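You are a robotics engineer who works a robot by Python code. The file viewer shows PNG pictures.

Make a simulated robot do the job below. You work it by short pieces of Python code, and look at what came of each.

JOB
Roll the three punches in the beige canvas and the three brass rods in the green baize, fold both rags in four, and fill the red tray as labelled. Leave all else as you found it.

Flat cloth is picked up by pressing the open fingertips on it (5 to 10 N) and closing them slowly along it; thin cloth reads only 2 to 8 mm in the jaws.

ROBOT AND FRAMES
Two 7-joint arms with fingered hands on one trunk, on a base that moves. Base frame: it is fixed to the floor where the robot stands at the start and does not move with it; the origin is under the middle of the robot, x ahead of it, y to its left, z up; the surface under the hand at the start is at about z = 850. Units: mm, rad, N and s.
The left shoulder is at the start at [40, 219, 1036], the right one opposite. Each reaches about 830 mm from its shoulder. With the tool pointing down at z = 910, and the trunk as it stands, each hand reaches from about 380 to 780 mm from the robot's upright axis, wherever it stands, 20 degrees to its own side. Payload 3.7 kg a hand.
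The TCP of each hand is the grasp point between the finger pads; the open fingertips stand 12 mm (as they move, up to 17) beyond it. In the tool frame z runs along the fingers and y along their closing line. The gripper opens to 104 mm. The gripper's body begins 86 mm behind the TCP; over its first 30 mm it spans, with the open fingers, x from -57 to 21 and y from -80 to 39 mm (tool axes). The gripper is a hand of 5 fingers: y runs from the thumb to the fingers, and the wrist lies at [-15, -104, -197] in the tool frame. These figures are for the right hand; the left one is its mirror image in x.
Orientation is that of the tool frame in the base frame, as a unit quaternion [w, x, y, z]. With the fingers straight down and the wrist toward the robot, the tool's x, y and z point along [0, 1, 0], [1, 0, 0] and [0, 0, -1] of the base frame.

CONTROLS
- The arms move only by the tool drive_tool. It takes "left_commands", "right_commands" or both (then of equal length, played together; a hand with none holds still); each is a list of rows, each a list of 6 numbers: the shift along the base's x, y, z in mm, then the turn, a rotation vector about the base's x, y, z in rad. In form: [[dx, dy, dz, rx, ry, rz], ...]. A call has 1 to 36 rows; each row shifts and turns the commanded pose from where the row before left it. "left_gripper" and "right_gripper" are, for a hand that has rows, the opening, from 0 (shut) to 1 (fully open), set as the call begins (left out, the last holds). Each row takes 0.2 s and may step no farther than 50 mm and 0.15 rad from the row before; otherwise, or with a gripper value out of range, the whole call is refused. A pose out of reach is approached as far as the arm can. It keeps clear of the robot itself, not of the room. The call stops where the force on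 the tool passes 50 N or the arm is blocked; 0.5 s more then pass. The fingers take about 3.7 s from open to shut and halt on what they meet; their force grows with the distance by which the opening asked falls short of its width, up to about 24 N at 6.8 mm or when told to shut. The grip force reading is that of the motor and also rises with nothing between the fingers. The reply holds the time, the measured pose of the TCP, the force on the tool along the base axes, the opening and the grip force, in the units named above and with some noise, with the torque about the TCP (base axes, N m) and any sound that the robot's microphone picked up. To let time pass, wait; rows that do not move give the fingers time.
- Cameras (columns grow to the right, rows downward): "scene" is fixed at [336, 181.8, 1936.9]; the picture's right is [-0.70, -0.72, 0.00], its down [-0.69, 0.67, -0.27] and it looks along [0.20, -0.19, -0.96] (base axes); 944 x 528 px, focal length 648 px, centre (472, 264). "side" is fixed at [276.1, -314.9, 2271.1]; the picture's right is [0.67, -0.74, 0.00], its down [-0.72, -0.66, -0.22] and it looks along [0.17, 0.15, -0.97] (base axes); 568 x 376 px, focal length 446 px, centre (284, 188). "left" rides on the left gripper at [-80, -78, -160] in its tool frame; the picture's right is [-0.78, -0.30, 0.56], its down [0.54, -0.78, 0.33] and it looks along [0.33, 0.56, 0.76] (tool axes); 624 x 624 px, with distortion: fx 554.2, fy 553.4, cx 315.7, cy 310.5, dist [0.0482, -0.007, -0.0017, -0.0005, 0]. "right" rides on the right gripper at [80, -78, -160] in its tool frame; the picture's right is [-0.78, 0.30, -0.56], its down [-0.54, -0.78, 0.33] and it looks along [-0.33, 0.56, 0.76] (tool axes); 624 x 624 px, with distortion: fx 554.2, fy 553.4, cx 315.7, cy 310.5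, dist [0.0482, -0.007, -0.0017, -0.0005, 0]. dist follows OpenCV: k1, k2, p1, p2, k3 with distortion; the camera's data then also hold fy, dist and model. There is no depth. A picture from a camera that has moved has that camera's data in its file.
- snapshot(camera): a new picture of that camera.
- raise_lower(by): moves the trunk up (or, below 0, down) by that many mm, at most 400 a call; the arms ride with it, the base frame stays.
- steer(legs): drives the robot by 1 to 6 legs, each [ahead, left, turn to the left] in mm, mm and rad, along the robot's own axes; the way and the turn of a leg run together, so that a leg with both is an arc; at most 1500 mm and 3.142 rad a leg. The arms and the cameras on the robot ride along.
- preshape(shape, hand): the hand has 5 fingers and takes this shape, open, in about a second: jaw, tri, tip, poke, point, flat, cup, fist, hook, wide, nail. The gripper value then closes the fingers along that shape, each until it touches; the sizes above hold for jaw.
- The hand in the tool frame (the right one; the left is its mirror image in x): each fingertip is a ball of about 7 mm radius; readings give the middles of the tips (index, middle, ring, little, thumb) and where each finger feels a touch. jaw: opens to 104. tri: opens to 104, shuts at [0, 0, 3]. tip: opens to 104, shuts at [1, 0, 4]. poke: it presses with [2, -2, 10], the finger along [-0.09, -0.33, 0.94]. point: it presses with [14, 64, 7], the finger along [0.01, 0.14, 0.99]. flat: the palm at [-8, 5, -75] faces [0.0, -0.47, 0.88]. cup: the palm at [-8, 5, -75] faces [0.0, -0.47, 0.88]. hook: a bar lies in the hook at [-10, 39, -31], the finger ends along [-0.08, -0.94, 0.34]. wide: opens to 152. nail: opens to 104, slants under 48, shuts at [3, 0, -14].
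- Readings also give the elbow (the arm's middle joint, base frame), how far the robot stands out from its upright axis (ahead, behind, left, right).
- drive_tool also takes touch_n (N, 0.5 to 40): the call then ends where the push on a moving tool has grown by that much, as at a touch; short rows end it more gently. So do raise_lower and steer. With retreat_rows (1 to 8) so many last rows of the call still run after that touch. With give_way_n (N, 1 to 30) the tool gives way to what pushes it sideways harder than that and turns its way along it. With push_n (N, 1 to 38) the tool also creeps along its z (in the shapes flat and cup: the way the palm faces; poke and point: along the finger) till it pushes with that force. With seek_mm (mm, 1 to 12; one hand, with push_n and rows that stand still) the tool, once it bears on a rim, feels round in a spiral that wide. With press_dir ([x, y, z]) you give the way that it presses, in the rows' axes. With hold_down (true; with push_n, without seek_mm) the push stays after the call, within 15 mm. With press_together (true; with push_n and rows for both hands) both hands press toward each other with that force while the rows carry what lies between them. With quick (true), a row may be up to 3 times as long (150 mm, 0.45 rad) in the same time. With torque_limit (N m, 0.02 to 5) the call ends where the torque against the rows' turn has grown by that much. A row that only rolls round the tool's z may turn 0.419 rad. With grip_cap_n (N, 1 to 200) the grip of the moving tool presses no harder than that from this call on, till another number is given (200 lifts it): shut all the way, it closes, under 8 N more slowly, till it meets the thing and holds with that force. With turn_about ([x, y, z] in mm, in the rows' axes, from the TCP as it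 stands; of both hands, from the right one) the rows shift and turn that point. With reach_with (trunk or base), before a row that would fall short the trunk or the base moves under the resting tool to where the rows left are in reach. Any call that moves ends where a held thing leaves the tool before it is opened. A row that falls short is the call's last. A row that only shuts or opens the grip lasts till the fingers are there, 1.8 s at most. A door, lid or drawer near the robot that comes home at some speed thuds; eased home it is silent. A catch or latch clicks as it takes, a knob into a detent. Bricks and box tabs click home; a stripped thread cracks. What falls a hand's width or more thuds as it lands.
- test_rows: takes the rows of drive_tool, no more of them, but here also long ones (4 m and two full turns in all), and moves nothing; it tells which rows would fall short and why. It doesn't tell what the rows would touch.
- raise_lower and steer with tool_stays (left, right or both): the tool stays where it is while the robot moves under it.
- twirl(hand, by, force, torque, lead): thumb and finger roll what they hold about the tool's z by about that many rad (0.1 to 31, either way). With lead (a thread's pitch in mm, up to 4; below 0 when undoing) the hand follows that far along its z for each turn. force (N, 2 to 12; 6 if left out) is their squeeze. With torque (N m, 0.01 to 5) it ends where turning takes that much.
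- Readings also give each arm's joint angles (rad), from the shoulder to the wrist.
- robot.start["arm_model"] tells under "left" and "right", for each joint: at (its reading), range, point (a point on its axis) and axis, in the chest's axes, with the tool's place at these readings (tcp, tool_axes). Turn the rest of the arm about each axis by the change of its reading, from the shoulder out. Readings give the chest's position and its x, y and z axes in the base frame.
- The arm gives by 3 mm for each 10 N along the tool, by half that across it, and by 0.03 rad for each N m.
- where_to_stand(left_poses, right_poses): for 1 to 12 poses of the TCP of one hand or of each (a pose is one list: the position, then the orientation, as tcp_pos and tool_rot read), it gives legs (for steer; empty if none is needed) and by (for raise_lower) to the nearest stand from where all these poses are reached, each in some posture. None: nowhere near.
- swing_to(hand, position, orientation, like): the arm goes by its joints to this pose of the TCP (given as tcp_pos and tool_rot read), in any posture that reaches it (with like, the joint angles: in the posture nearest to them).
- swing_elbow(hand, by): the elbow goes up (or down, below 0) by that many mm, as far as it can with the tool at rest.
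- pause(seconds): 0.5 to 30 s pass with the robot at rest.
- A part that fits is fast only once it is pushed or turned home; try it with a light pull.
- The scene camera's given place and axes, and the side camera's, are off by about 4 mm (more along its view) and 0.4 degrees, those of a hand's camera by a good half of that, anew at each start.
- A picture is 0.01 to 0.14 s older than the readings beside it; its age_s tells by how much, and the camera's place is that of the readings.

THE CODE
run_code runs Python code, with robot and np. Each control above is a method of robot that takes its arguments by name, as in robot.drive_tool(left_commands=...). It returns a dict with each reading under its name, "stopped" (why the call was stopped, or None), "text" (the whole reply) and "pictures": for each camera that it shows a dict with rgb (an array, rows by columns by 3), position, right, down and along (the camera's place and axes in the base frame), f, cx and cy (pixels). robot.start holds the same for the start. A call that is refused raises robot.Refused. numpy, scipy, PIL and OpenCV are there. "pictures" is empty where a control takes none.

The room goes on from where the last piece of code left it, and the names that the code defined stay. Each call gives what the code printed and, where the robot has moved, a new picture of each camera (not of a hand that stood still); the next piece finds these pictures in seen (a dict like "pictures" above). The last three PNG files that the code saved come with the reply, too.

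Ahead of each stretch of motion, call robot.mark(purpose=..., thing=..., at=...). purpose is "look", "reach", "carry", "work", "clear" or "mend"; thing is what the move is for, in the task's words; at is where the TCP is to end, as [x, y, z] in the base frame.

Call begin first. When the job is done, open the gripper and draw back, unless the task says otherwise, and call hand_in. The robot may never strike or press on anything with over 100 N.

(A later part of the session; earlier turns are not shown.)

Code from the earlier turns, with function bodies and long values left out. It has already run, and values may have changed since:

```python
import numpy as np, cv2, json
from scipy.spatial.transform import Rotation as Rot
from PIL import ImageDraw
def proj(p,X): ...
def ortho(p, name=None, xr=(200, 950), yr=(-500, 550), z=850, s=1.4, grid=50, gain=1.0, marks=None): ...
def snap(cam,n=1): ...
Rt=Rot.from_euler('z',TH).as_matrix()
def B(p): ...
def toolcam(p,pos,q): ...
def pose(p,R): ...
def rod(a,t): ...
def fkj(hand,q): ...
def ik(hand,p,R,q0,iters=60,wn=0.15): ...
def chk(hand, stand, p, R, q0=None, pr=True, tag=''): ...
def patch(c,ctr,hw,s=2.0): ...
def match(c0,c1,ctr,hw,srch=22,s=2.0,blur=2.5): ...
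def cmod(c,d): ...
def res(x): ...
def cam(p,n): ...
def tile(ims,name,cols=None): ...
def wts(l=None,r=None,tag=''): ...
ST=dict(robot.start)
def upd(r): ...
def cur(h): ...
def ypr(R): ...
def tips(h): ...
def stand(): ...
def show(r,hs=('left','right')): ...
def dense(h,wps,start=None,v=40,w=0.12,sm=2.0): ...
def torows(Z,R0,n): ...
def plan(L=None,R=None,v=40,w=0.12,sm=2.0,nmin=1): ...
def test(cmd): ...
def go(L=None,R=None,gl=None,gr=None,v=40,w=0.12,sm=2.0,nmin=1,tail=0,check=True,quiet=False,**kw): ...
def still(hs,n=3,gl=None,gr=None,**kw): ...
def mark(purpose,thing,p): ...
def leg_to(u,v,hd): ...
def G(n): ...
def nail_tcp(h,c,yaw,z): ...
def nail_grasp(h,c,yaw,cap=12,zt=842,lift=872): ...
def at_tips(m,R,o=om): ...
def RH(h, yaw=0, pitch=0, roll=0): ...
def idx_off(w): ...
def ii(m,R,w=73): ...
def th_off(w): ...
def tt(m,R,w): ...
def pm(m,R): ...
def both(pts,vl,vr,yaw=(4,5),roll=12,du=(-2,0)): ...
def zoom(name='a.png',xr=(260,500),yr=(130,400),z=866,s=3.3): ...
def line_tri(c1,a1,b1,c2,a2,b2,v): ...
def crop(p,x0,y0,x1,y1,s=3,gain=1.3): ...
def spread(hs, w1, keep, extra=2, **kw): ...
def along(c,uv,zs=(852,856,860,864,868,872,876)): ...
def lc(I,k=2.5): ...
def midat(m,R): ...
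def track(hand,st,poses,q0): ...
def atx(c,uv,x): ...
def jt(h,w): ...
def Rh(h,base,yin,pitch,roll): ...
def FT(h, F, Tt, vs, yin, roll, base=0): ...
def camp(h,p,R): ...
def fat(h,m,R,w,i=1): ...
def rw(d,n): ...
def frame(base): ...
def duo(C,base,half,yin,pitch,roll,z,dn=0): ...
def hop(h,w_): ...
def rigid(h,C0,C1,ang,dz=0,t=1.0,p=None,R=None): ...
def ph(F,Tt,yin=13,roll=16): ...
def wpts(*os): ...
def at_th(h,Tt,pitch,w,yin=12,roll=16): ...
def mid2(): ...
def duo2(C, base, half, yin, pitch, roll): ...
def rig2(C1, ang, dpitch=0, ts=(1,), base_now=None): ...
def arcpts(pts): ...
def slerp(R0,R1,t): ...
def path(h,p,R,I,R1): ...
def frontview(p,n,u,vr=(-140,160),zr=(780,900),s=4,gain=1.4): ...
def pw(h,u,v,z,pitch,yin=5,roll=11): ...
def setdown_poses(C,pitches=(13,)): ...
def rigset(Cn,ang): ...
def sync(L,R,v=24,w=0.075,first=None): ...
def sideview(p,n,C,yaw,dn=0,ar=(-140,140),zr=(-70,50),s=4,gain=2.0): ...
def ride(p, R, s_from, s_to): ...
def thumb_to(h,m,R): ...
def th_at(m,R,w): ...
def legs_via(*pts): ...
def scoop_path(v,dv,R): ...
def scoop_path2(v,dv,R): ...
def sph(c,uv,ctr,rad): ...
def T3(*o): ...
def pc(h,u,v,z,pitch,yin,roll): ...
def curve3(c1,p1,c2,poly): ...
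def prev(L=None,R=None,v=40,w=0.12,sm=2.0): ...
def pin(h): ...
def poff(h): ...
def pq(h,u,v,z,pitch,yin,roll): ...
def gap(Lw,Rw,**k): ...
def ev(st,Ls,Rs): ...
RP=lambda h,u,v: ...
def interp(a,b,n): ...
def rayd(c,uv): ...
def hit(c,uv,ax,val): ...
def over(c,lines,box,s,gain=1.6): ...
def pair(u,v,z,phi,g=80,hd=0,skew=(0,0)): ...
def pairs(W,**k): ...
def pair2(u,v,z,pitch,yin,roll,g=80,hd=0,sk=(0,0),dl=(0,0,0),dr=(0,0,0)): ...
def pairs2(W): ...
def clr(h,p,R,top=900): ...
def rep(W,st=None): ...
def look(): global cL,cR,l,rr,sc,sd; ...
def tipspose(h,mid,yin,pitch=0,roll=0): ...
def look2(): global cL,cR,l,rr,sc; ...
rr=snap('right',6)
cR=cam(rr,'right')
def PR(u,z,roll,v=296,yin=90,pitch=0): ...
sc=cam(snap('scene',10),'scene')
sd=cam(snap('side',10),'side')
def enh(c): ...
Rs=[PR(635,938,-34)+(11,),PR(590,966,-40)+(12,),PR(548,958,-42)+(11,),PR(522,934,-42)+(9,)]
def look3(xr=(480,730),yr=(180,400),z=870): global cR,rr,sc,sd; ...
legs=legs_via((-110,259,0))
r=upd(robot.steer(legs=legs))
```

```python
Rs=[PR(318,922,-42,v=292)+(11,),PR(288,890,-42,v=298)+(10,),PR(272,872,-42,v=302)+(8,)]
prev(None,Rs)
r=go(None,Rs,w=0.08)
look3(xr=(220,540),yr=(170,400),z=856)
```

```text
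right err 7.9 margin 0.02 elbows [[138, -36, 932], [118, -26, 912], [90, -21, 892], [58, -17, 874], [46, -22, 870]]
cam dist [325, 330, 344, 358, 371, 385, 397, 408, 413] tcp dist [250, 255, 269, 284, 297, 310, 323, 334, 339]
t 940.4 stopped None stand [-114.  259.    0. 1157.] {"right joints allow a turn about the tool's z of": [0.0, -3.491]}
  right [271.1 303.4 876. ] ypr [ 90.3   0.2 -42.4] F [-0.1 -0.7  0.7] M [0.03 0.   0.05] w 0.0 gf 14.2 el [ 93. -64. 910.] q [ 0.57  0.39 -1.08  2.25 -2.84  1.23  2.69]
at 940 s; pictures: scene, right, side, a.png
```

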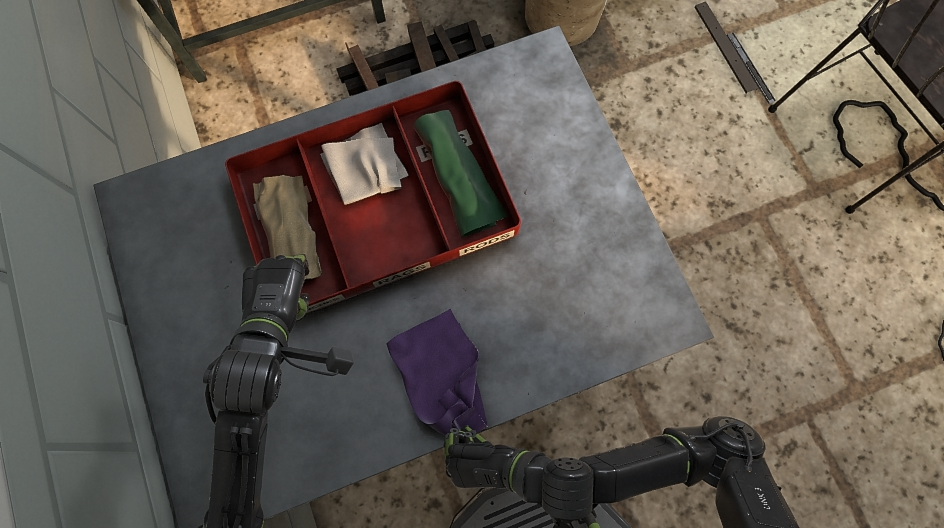

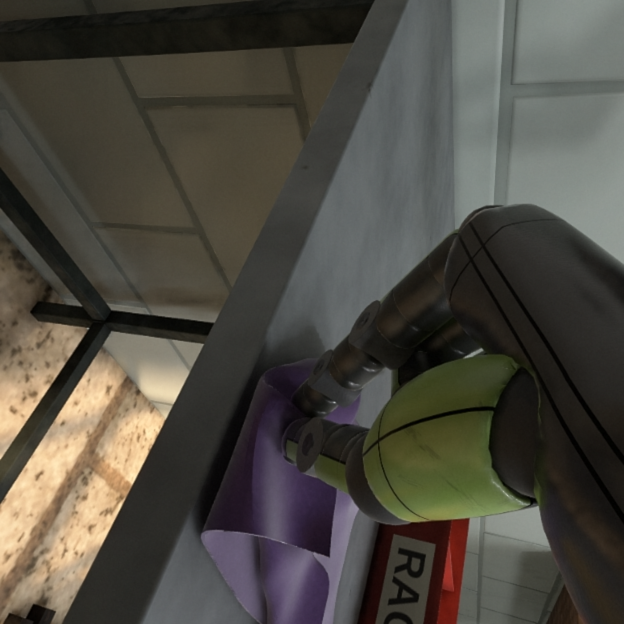

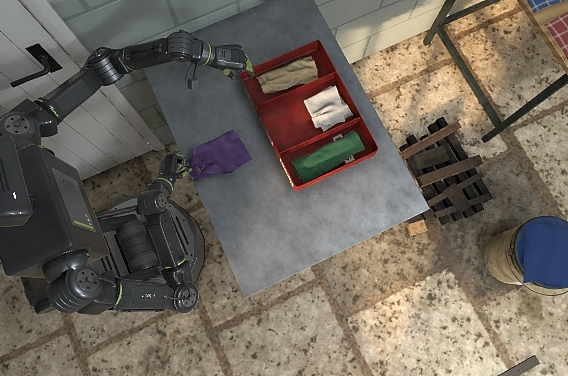

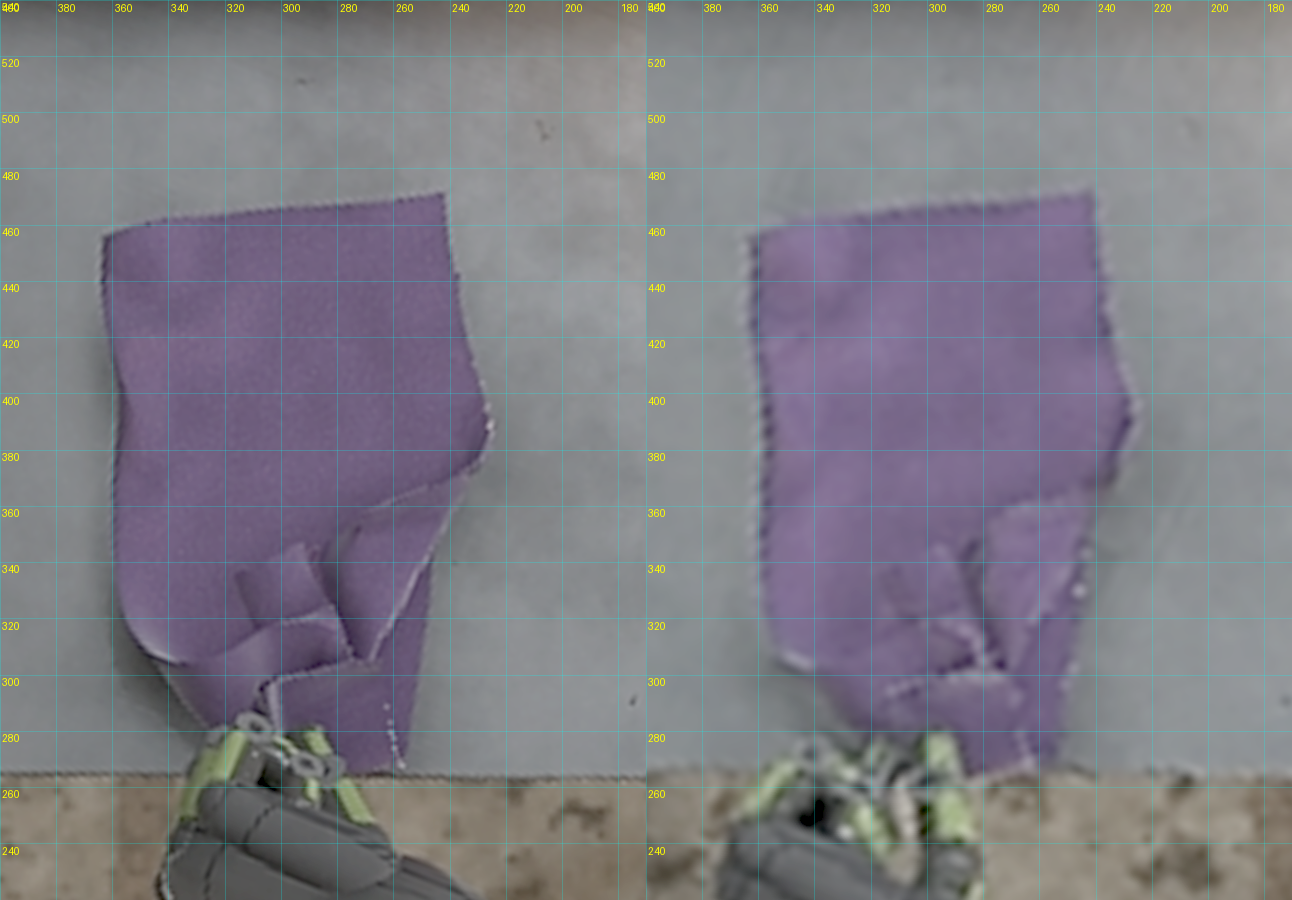

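```python
qR=np.array(ST['right_joint angles']); qL=np.array(ST['left_joint angles'])
UW=[(412,303,95.5),(438,277,50),(428,228,0),(385,188,-48),(338,173,-74),(282,170,-84)]
W=[tipspose('right',(330,303,925),92,0,-25),tipspose('right',(412,303,885),95.5,0,-5)]+[tipspose('right',(u,v,860),y,0,0) for u,v,y in UW]
tr=track('right',stand(),W,qR)
for t,w in zip(tr,W): print(round(t[0],1),round(t[1],2),np.round(t[2]),np.round(t[3],2),np.round(camp('right',*w)))
print(camp('left',*cur('left')))
```

```text
0.0 0.45 [156. -21. 945.] [ 0.77  0.24 -0.8   1.96 -2.31  1.46  2.55] [ 192.  220. 1038.]
0.0 0.58 [ 213.   -0. 1023.] [ 1.09  0.18 -0.98  1.23 -1.77  1.33  2.27] [ 326.  216. 1039.]
0.0 0.58 [ 220.    3. 1039.] [ 1.16  0.18 -1.14  1.09 -1.59  1.26  2.22] [ 340.  218. 1022.]
0.0 0.13 [155.  50. 935.] [ 0.74  0.   -0.5   1.43 -2.59  1.45  2.88] [ 327.  269. 1022.]
116.1 0.02 [ 71. 117. 885.] [ 0.42 -0.22 -0.33  1.84 -2.84  1.57  2.98] [ 350.  308. 1022.]
266.8 0.02 [-132.  166.  872.] [-0.27 -0.38 -0.44  2.49 -2.84  1.48  2.98] [ 392.  299. 1022.]
441.7 0.02 [-328.  167. 1019.] [-1.13 -0.38 -0.6   2.49 -2.84  1.41  2.98] [ 393.  270. 1022.]
77.1 0.02 [ 24. 165. 881.] [ 0.27 -0.38 -0.35  1.8  -1.29 -1.99  1.2 ] [ 353.  256. 1022.]
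[ 402.34199583  402.63370312 1166.94334059]
at 940 s; pictures: none, as the robot has not moved
```

```python
def rows_for(h,W):
    p0,R0=cur(h); out=[]
    for w in W:
        p,R=w[:2]; out.append(list(map(float,np.r_[B(p-p0),B(Rot.from_matrix(R@R0.T).as_rotvec())]))); p0,R0=p,R
    return out
print(robot.test_rows(right_commands=rows_for('right',W))['text'].split('\n')[0])
# other branch of my model, from the high-elbow posture
qh=np.array([1.49,-0.26,-1.89,1.48,1.0,-2.01,2.5])
for st in [stand(),(-173,259,0,1158),(-173,259,-8,1158)]:
    tr=track('right',st,W[:1:-1],qh)
    print([(round(t[0]),round(t[1],2),np.round(t[2]).astype(int).tolist()) for t in tr][::-1]); print(np.round(tr[0][3],2),np.round(tr[-1][3],2))
```

```text
right hand would fall short: row 5, 6, 7, 8 (row 5: joint 5, 7 at its end (1 is at the shoulder); short by 34.0 mm and 0.611 rad; another posture of the arm reaches the last pose; with reach_with the robot looks for a place from which the rows are in reach)
[(0, np.float64(0.61), [229, -7, 1068]), (0, np.float64(0.78), [225, -57, 1101]), (0, np.float64(0.75), [228, -58, 1118]), (0, np.float64(0.36), [241, -13, 1161]), (0, np.float64(0.22), [243, 11, 1189]), (3, np.float64(0.02), [239, 27, 1220])]
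[ 1.8   0.09 -2.16  1.79  1.65 -1.62  2.98] [ 1.27  0.21 -1.35  1.09  1.74 -1.14 -0.93]
[(0, np.float64(0.37), [176, 68, 1084]), (0, np.float64(0.64), [174, -17, 1091]), (0, np.float64(0.7), [174, -34, 1111]), (0, np.float64(0.41), [184, 2, 1145]), (0, np.float64(0.3), [186, 21, 1171]), (0, np.float64(0.14), [184, 20, 1192])]
[ 1.7   0.12 -2.07  1.56  1.54 -1.71  2.87] [ 1.31 -0.03 -1.24  0.53  1.76 -1.27 -1.25]
[(18, np.float64(0.15), [144, 91, 1094]), (0, np.float64(0.39), [146, 15, 1085]), (0, np.float64(0.49), [146, -17, 1103]), (0, np.float64(0.39), [154, 14, 1132]), (0, np.float64(0.29), [155, 30, 1158]), (0, np.float64(0.24), [155, 25, 1181])]
[ 1.67 -0.05 -2.03  1.41  1.51 -1.73  2.76] [ 1.33 -0.25 -1.23  0.34  1.75 -1.29 -1.36]
at 940 s; pictures: scene, side
```

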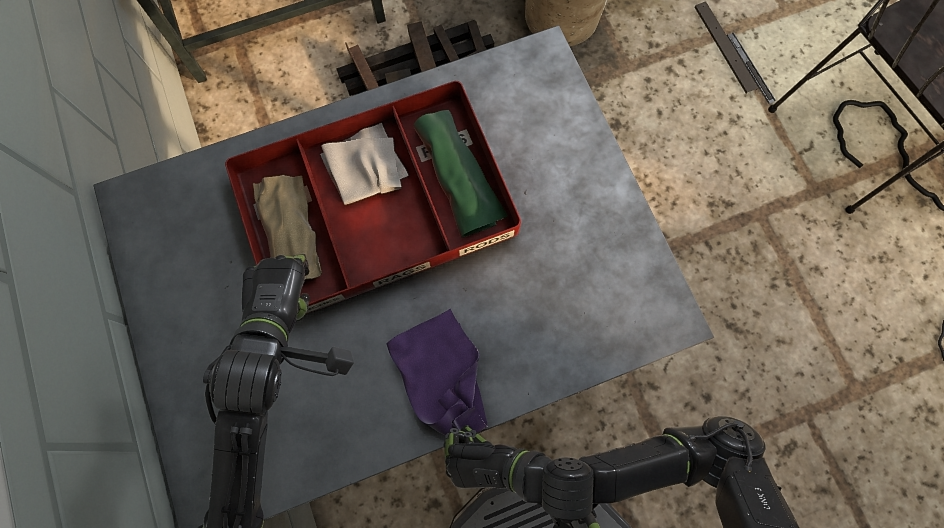

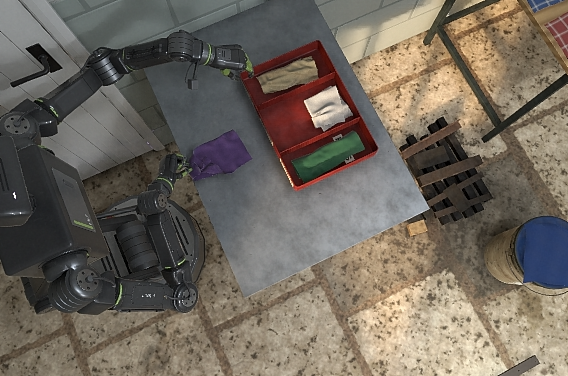

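```python
UW=[(412,303,95.5),(438,280,50),(430,238,0),(388,205,-48),(340,193,-74),(282,190,-84)]
WL=[tipspose('left',(480,370,980),-40,8,0),tipspose('left',(412,303,890),-95.5,0,0)]+[tipspose('left',(u,v,860),-y,0,0) for u,v,y in UW]
print(robot.test_rows(left_commands=rows_for('left',WL))['text'].split('\n')[0])
tr=track('left',stand(),WL,qL)
for t,w in zip(tr,WL): print(round(t[0],1),round(t[1],2),np.round(t[2]),np.round(t[3],2),np.round(camp('left',*w)))
WR=[PR(245,915,-35,v=290),tipspose('right',(215,170,930),60,20,-15),pc('right',205,60,900,40,22,10)]
print(robot.test_rows(right_commands=rows_for('right',WR))['text'].split('\n')[0])
tr=track('right',stand(),WR,qR)
for t,w in zip(tr,WR): print(round(t[0],1),round(t[1],2),np.round(t[2]),np.round(t[3],2),np.round(camp('right',*w)))
```

```text
every row is in reach
0.0 0.1 [ 232.  550. 1107.] [ 1.38  0.29 -1.29  1.47  0.56 -1.9   1.61] [ 455.  245. 1130.]
0.0 0.18 [ 239.  422. 1174.] [ 1.65 -0.12 -2.02  0.95  1.62 -1.83  2.67] [ 499.  233. 1052.]
0.0 0.2 [ 239.  419. 1152.] [ 1.58 -0.13 -2.02  0.91  1.57 -1.8   2.67] [ 499.  233. 1022.]
0.0 0.39 [ 244.  466. 1144.] [ 1.54  0.02 -1.88  1.25  1.1  -1.62  2.16] [ 449.  169. 1022.]
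0.0 0.62 [ 237.  527. 1114.] [ 1.44  0.21 -1.72  1.53  0.8  -1.28  1.49] [ 352.  158. 1022.]
0.0 0.74 [ 226.  565. 1096.] [ 1.37  0.34 -1.63  1.6   1.04 -0.89  0.57] [ 276.  209. 1022.]
0.0 0.76 [ 220.  571. 1079.] [ 1.3   0.36 -1.54  1.62  1.34 -0.88 -0.03] [ 242.  246. 1022.]
0.0 0.73 [ 211.  579. 1060.] [ 1.23  0.38 -1.49  1.78  1.32 -0.95 -0.11] [ 194.  259. 1022.]
right hand would fall short: row 2, 3 (row 2: joint 4 at its end (1 is at the shoulder); short by 67.0 mm and 0.349 rad; another posture of the arm reaches the last pose; with reach_with the robot looks for a place from which the rows are in reach)
0.0 0.15 [ 83. -17. 886.] [ 0.47  0.23 -0.84  2.36 -2.7   1.57  2.57] [  87.  214. 1004.]
52.1 0.02 [-73.   1. 842.] [-0.07  0.13 -0.08  2.49 -2.47  1.61  2.58] [  52.  126. 1031.]
6.7 0.02 [-224.   30.  879.] [-0.56 -0.    0.52  2.49 -1.85  1.05  2.37] [ 28.  43. 985.]
at 940 s; pictures: scene, side
```

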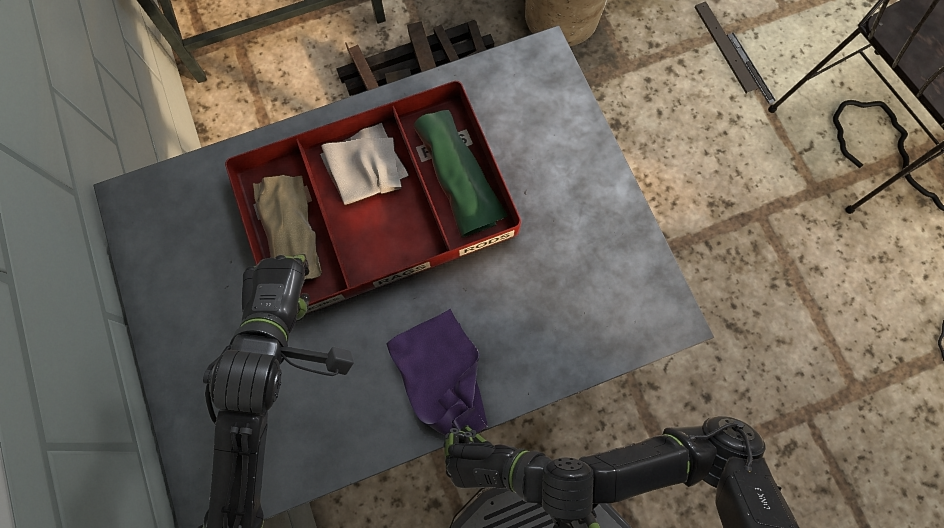

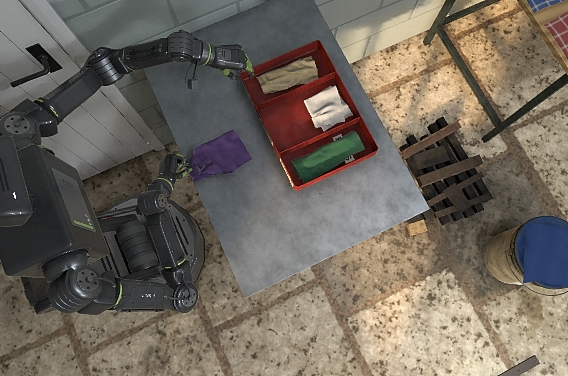

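```python
mark('clear','purple rag',(270,0,980))
p,R=cur('right')
Rs=[(p+[-1,0,1],R,-4),(p+[-12,0,14],R,-2),tipspose('right',(285,255,975),88,4,-25)+(-5,)]
r=go(None,Rs,gr=34/104)
look3(xr=(220,540),yr=(170,400),z=856)
```

```text
t 944.1 stopped None stand [-114.  259.    0. 1158.] {"right joints allow a turn about the tool's z of": [0.524, -6.283]}
  right [283.9 255.  975.9] ypr [ 87.7   3.7 -24.4] F [-0.3 -0.4  0.4] M [ 0.02 -0.03 -0.01] w 34.3 gf 0.1 el [148. -73. 966.] q [ 0.81  0.41 -0.73  2.24 -2.18  1.52  2.77]
at 944 s; pictures: scene, right, side, a.png
```

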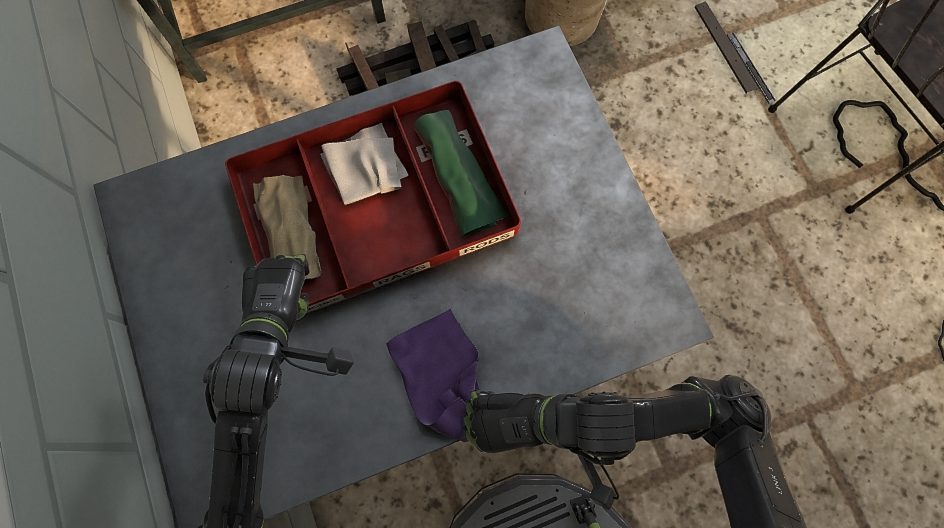

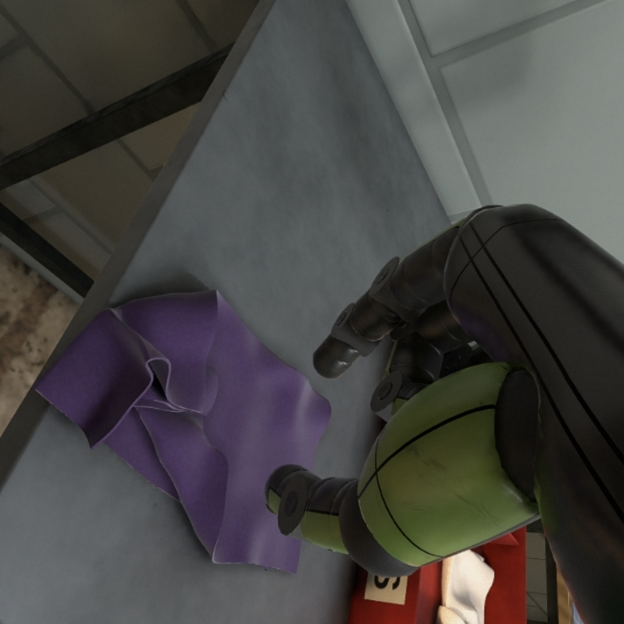

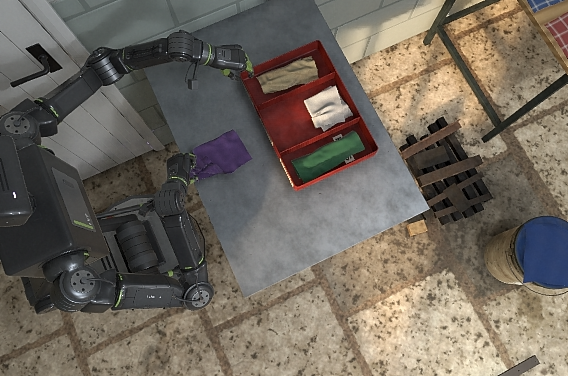

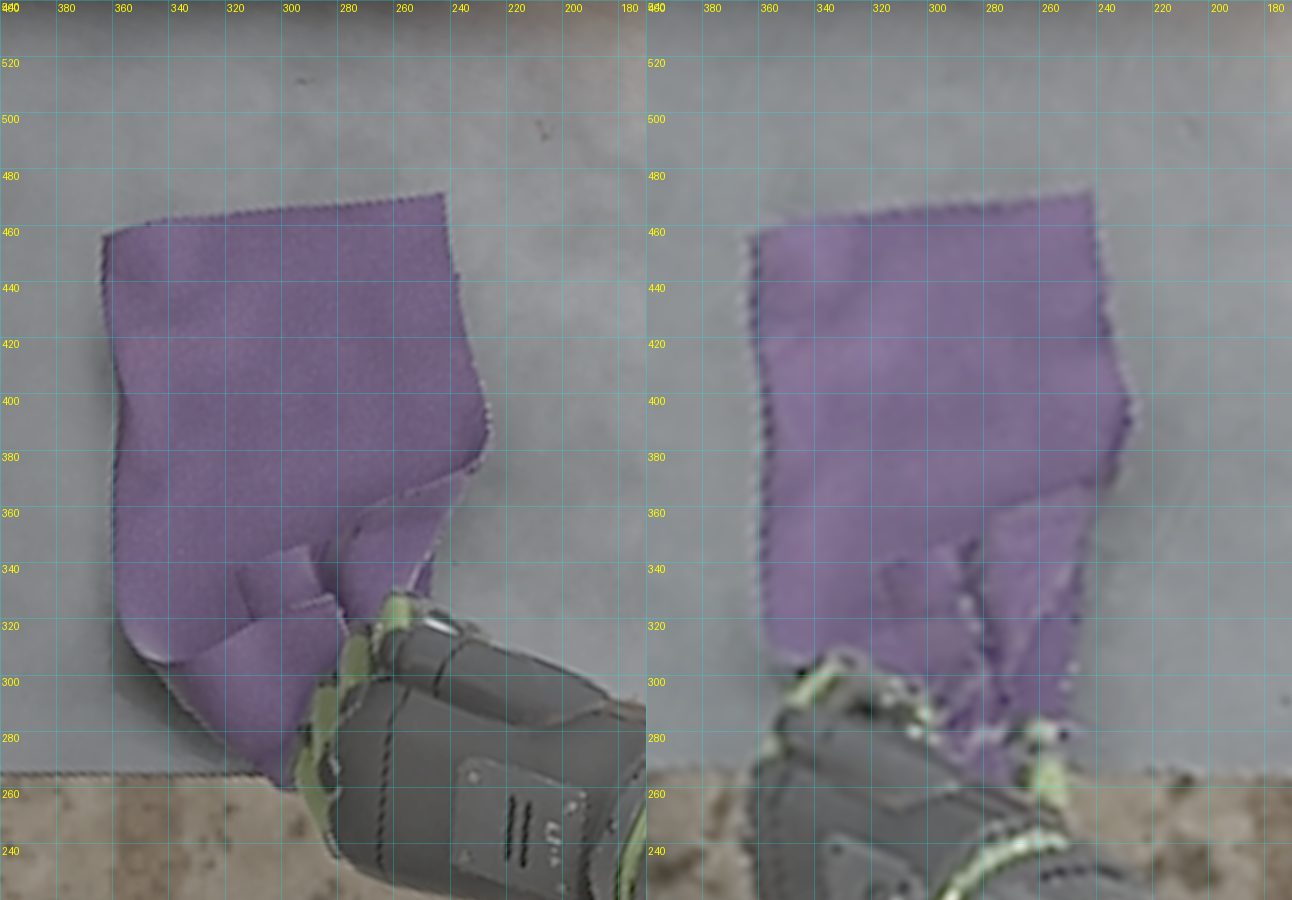

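```python
p,R=pc('right',270,0,1000,35,22,10)
qn=chk('right',stand(),p,R,q0=np.array([0.4,0.4,-0.5,2.1,0.3,-0.9,0.4]))[0]
Rb=Rt@R; x,y,z,w=Rot.from_matrix(Rb).as_quat()
r=upd(robot.swing_to(hand='right',position=[float(a) for a in B(p)],orientation=[float(a) for a in (w,x,y,z)],like=[float(a) for a in qn])); show(r,['right'])
mark('mend','purple rag',(412,303,862))
Ls=[tipspose('left',(475,365,975),-40,6,0),tipspose('left',(412,303,885),-95.5,0,0)]
prev(Ls,None,w=0.14)
r=go(Ls,None,gl=72/104,w=0.14)
print(tips('left')[[0,4]].round(1))
```

```text
right err 0.0 0.00 q [-0.48  0.89  0.59  2.45  1.31 -0.76  0.02] margin 0.07 j4 elbow [-144. -214.  982.]
t 949.6 stopped None stand [-114.  259.    0. 1157.] {}
  right [ 2.6940e+02 -4.0000e-01  1.0034e+03] ypr [22.  35.  10.3] F [-0.3 -0.5  0.8] M [-0.05  0.05  0.02] w 33.9 gf 0.0 el [-150. -234. 1017.] q [-0.58  1.01  0.62  2.44  1.3  -0.62  0.08]
left err 0.0 margin 0.2 elbows [[183, 637, 1059], [196, 626, 1078], [231, 564, 1192], [240, 471, 1209], [238, 420, 1175]]
cam dist [518, 495, 460, 441, 437, 442, 452, 465, 472] tcp dist [511, 498, 473, 448, 424, 402, 381, 363, 354]
t 954.2 stopped None stand [-114.  259.    0. 1158.] {"left joints allow a turn about the tool's z of": [4.363, -0.524]}
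  left [412.8 306.  887.2] ypr [95.4 -0.   0.1] F [-0.2  0.4 -0.3] M [-0.01 -0.02 -0.02] w 68.9 gf 0.0 el [ 236.  438. 1125.] q [ 1.47 -0.07 -1.67  0.94  1.24 -2.01  2.63]
[[409.  349.5 883.2]
 [417.1 262.1 884.3]]
at 954 s; pictures: scene, right, left, side
```

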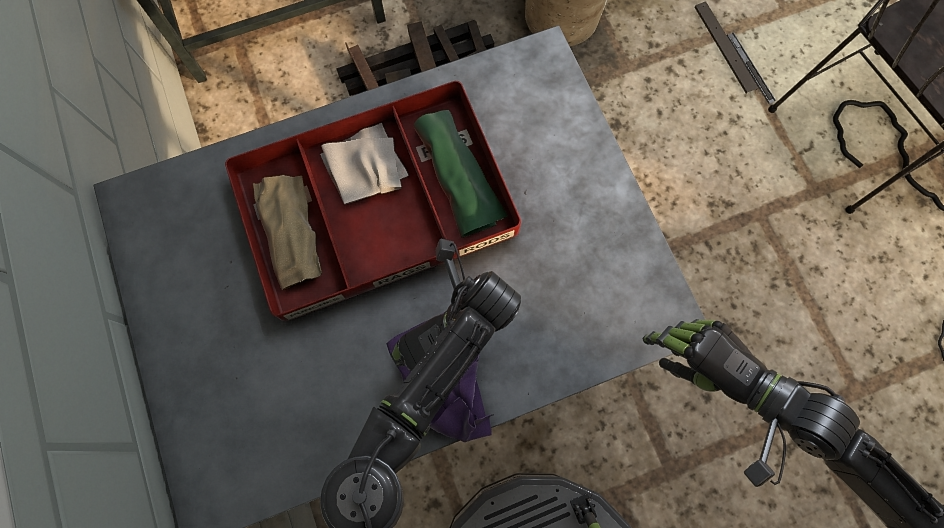

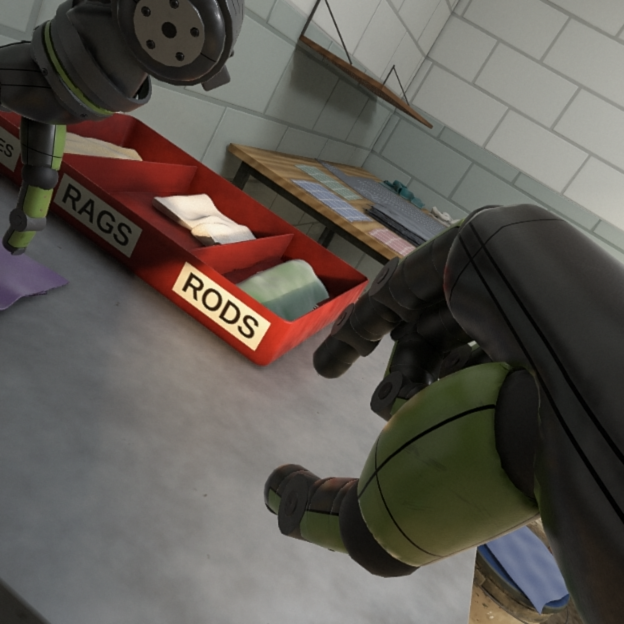

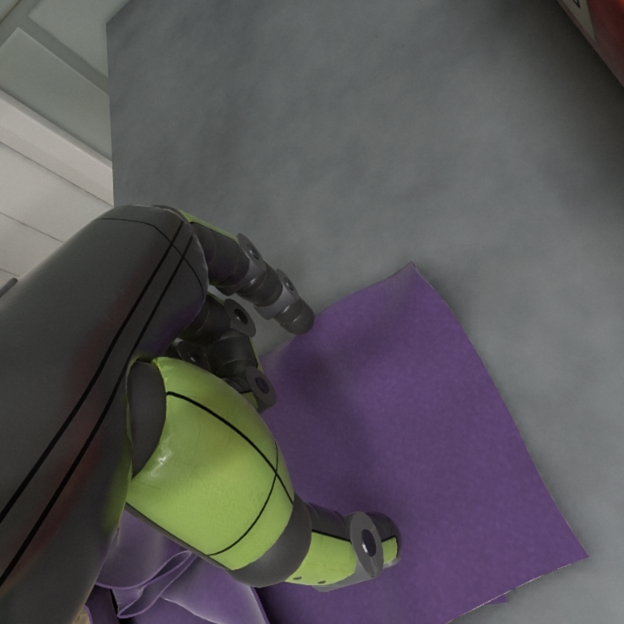

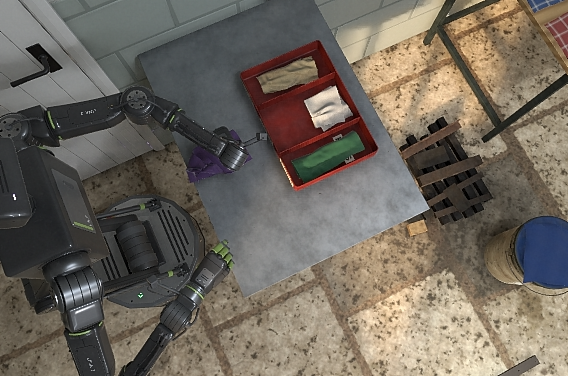

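```python
l=snap('left',3); cL=cam(l,'left')
for n,uv in [('fold corner',(413,264)),('L2',(588,556)),('L1',(509,602))]: print(n,hit(cL,uv,2,853))
rv=B(np.array([np.radians(0.7),0,0]))
r=upd(robot.drive_tool(left_commands=[list(map(float,np.r_[B(np.array([0,-3,-12.])),rv]))]+rw((0,0,-20),8),touch_n=2.5)); show(r,['left'])
print(tips('left')[[0,4]].round(1))
```

```text
fold corner [451.7 364.7 853. ]
L2 [467.2 245.4 853. ]
L1 [440.1 239.4 853. ]
t 956.6 stopped stopped in row 8 (left hand): the force on the tool changed by as much as was asked; the commanded pose now lies on the row's line, as far along as the tool got stand [-114.  259.    0. 1158.] {"left joints allow a turn about the tool's z of": [2.443, -0.524], 'stopped in row 8 (left hand)': "the force on the tool changed by as much as was asked; the commanded pose now lies on the row's line, as far along as the tool got"}
  left [412.7 302.5 861.8] ypr [95.5  0.4 -0.1] F [-0.2  0.3  1. ] M [-0.04 -0.02 -0.03] w 68.9 gf 0.0 el [ 232.  429. 1110.] q [ 1.42 -0.1  -1.69  0.88  1.21 -1.98  2.62]
[[408.9 345.9 858.1]
 [417.2 258.5 858.6]]
at 957 s; pictures: scene, left, side
```

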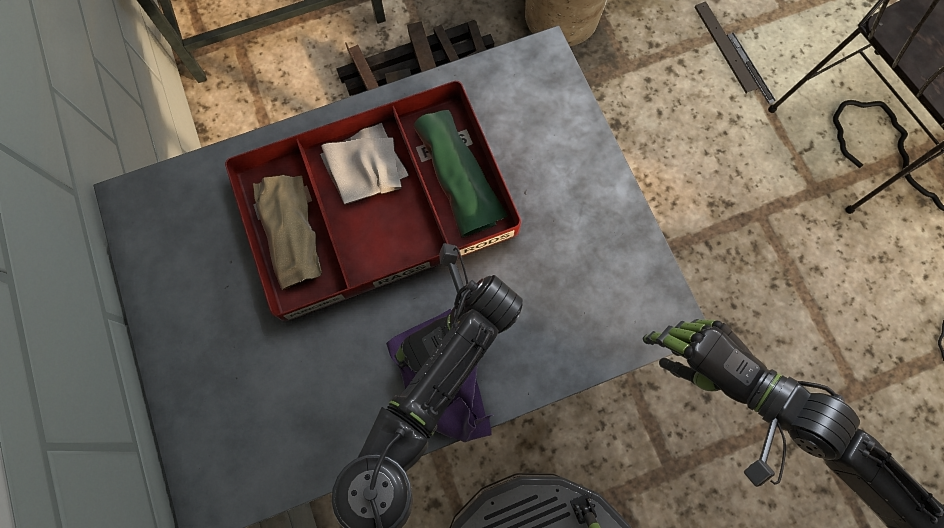

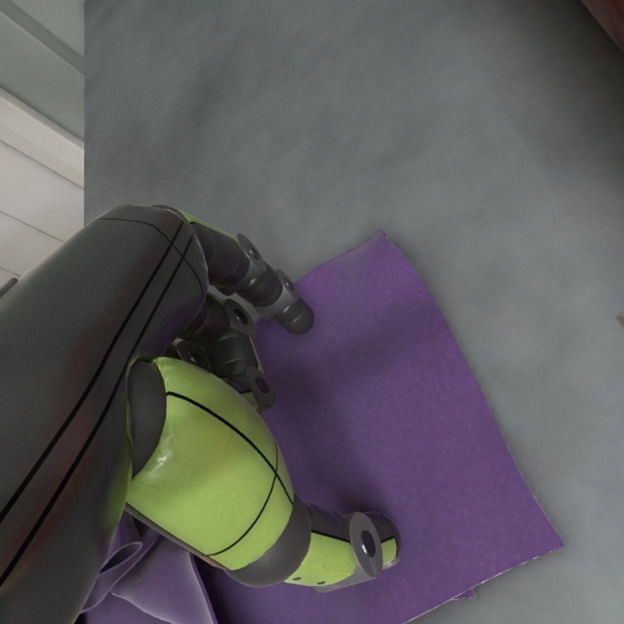

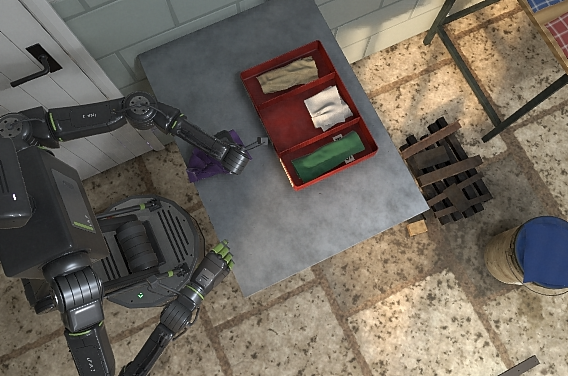

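```python
l=snap('left',3); cL=cam(l,'left')
for n,uv in [('fold corner',(383,232)),('L2',(564,546)),('L1',(475,599)),('side',(405,622)),('end',(520,470))]: print(n,hit(cL,uv,2,853))
mark('mend','purple rag',(456,252,860))
p,R=cur('left')
Ls=[(p+[2,-2,16],R,-2),tipspose('left',(456,253,876),-90,3.5,6)+(-6,)]
print(test(plan(Ls,None,40,0.12,2.0,1)))
prev(Ls,None)
```

```text
fold corner [451.8 365.1 853. ]
L2 [467.4 244.5 853. ]
L1 [439.6 238.4 853. ]
side [417.1 237.6 853. ]
end [464.7 265.6 853. ]
left hand would fall short: row 10 (row 10: joint 2 at its end (1 is at the shoulder); short by 4.0 mm and 0.0 rad; the last pose is in reach with the trunk moved by -50.0 mm; with reach_with the robot looks for a place from which the rows are in reach)
left fingertips at the last pose, as now bent (base frame): [[534.0, 102.0, 876.0], [502.0, 61.0, 923.0], [485.0, 64.0, 929.0], [474.0, 67.0, 935.0], [501.0, 21.0, 871.0]]
left err 25.8 margin 0.02 elbows [[238, 417, 1149], [238, 415, 1159], [232, 393, 1149], [220, 360, 1126], [210, 343, 1111]]
cam dist [475, 475, 474, 471, 468, 465, 462, 459, 459] tcp dist [364, 362, 359, 354, 350, 346, 342, 339, 338]
at 957 s; pictures: scene, side
```

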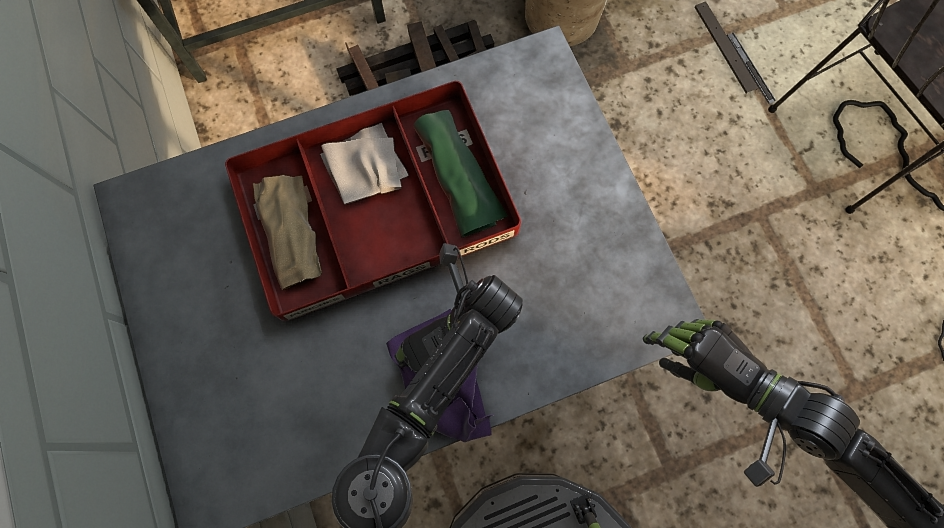

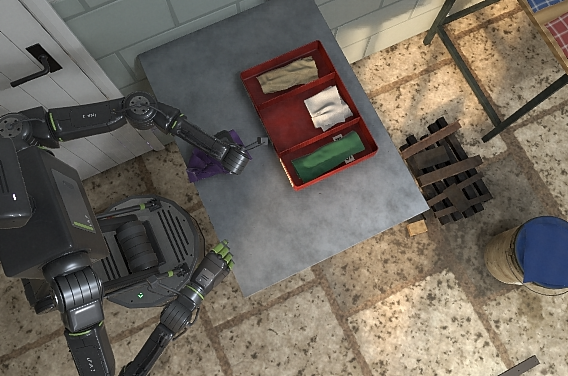

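```python
p,R=cur('left')
r=go([(p+[0,0,20],R,-2)],None,gl=26/104,quiet=True)
r=upd(robot.steer(legs=legs_via((-70,225,0)))); show(r)
Ls=[tipspose('left',(456,253,872),-90,4,3)]
print(test(plan(Ls,None,40,0.12,2.0,1))); prev(Ls,None)
r=go(Ls,None,v=10)
print(tips('left')[[0,4]].round(1))
l=snap('left',3); cL=cam(l,'left')
I=crop(l,200,280,520,600,2.8,1.6); D=ImageDraw.Draw(I)
for t in tips('left')[[0,4]]:
    a=proj(cL,np.array([t[0],t[1],853.])); x,y=(a[0]+.5-200)*2.8,(a[1]+.5-280)*2.8; D.ellipse([x-5,y-5,x+5,y+5],outline='red')
I.save('a.png')
```

```text
t 959.5 stopped None stand [ -72.  229.   -0. 1158.] {}
  left [456.4 268.  881.7] ypr [95.3  0.9  0.1] F [-0.4  0.6 -0.4] M [-0.05 -0.03 -0.04] w 24.1 gf 0.1 el [ 277.  397. 1120.] q [ 1.45 -0.09 -1.66  0.91  1.22 -2.02  2.62]
  right [ 312.9  -35.6 1003. ] ypr [21.8 34.9 10.4] F [-0.2 -0.1  0.6] M [-0.05  0.02 -0.01] w 33.9 gf 0.0 el [-108. -268. 1017.] q [-0.58  1.01  0.62  2.44  1.3  -0.62  0.09]
every row is in reach
left err 0.0 margin 0.17 elbows [[280, 381, 1164], [280, 379, 1164], [279, 374, 1161], [278, 370, 1157], [277, 367, 1155]]
cam dist [472, 472, 468, 464, 459, 453, 449, 445, 444] tcp dist [357, 356, 355, 354, 352, 350, 348, 347, 346]
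t 960.6 stopped None stand [ -73.  230.   -0. 1158.] {"left joints allow a turn about the tool's z of": [2.443, -0.524]}
  left [455.5 253.2 874. ] ypr [90.3  4.  -3.2] F [ 0.   0.  -0.5] M [ 0.04  0.01 -0.01] w 24.1 gf 0.2 el [ 274.  382. 1116.] q [ 1.44 -0.14 -1.72  0.92  1.15 -2.    2.62]
[[455.6 272.7 871.5]
 [455.9 232.2 869.3]]
at 961 s; pictures: scene, right, left, side, a.png
```

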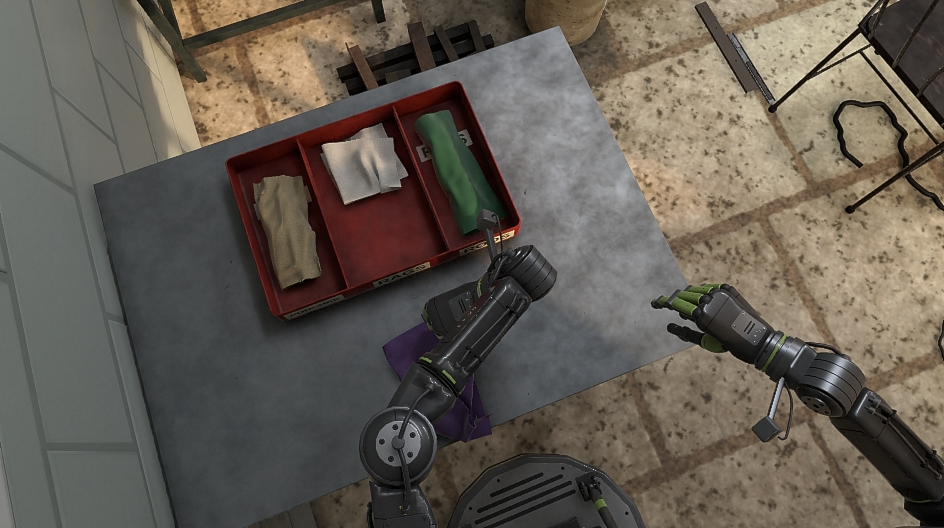

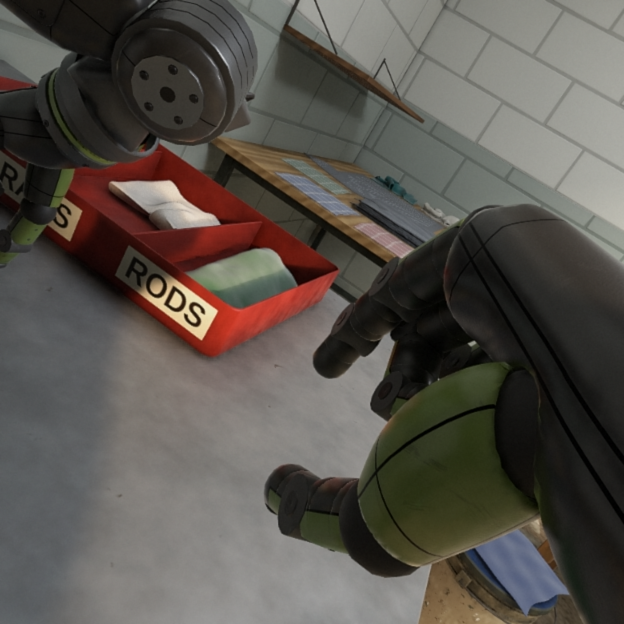

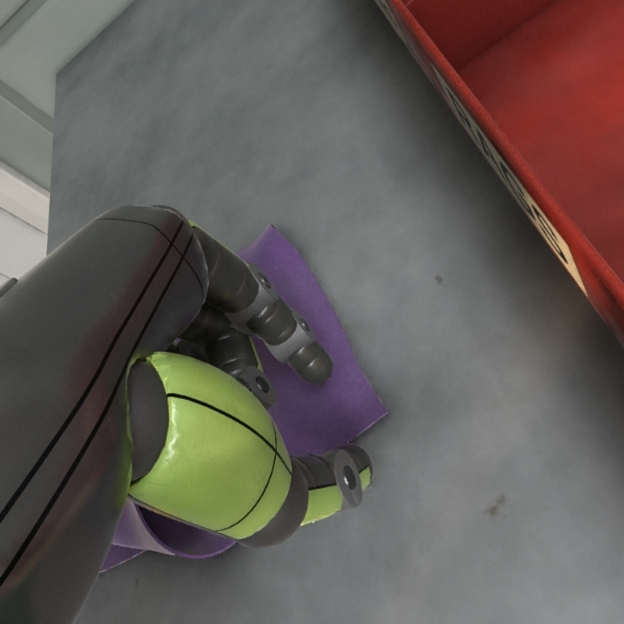

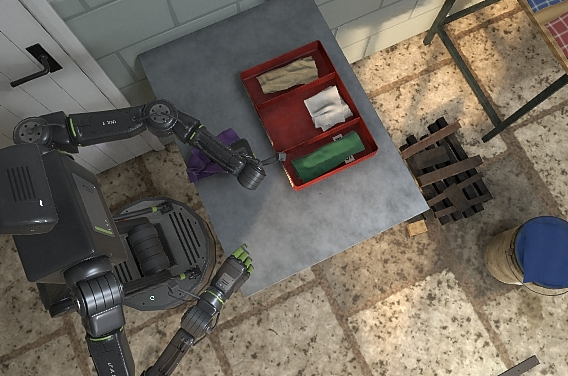

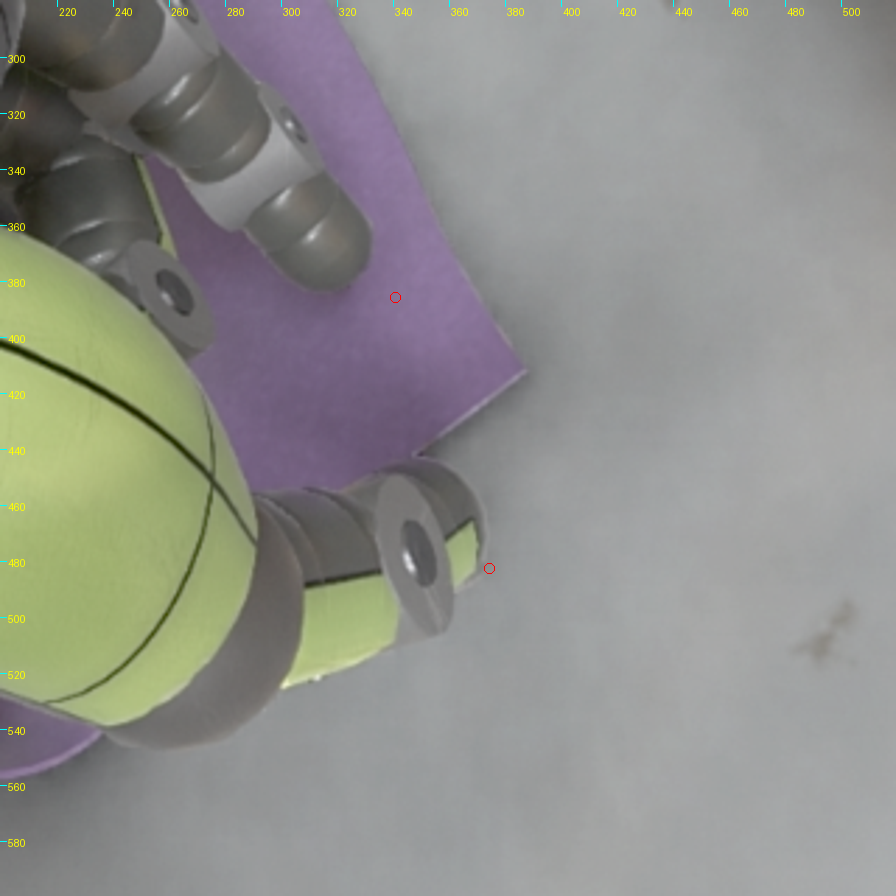

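```python
import inspect
look3(xr=(230,520),yr=(180,440),z=856)
l=snap('left',2); cL=cam(l,'left')
tile([crop(l,0,0,624,624,1.5,1.7),crop(rr,0,0,624,624,1.5,1.7)],'b.png',2)
ortho(sc,'c.png',xr=(200,950),yr=(-200,780),z=852,s=1.4,grid=50,gain=1.3)
show({},('left','right'))
```

```text
t 960.6 stopped None stand [ -73.  230.   -0. 1158.] {}
  left [455.5 253.2 874. ] ypr [90.3  4.  -3.2] F [ 0.   0.  -0.5] M [ 0.04  0.01 -0.01] w 24.1 gf 0.2 el [ 274.  382. 1116.] q [ 1.44 -0.14 -1.72  0.92  1.15 -2.    2.62]
  right [ 311.9  -34.9 1003.2] ypr [21.7 35.  10.4] F [-0.4  0.   0.6] M [-0.06  0.02 -0.04] w 33.9 gf 0.1 el [-108. -268. 1017.] q [-0.58  1.01  0.62  2.44  1.3  -0.62  0.09]
at 961 s; pictures: a.png, b.png, c.png
```

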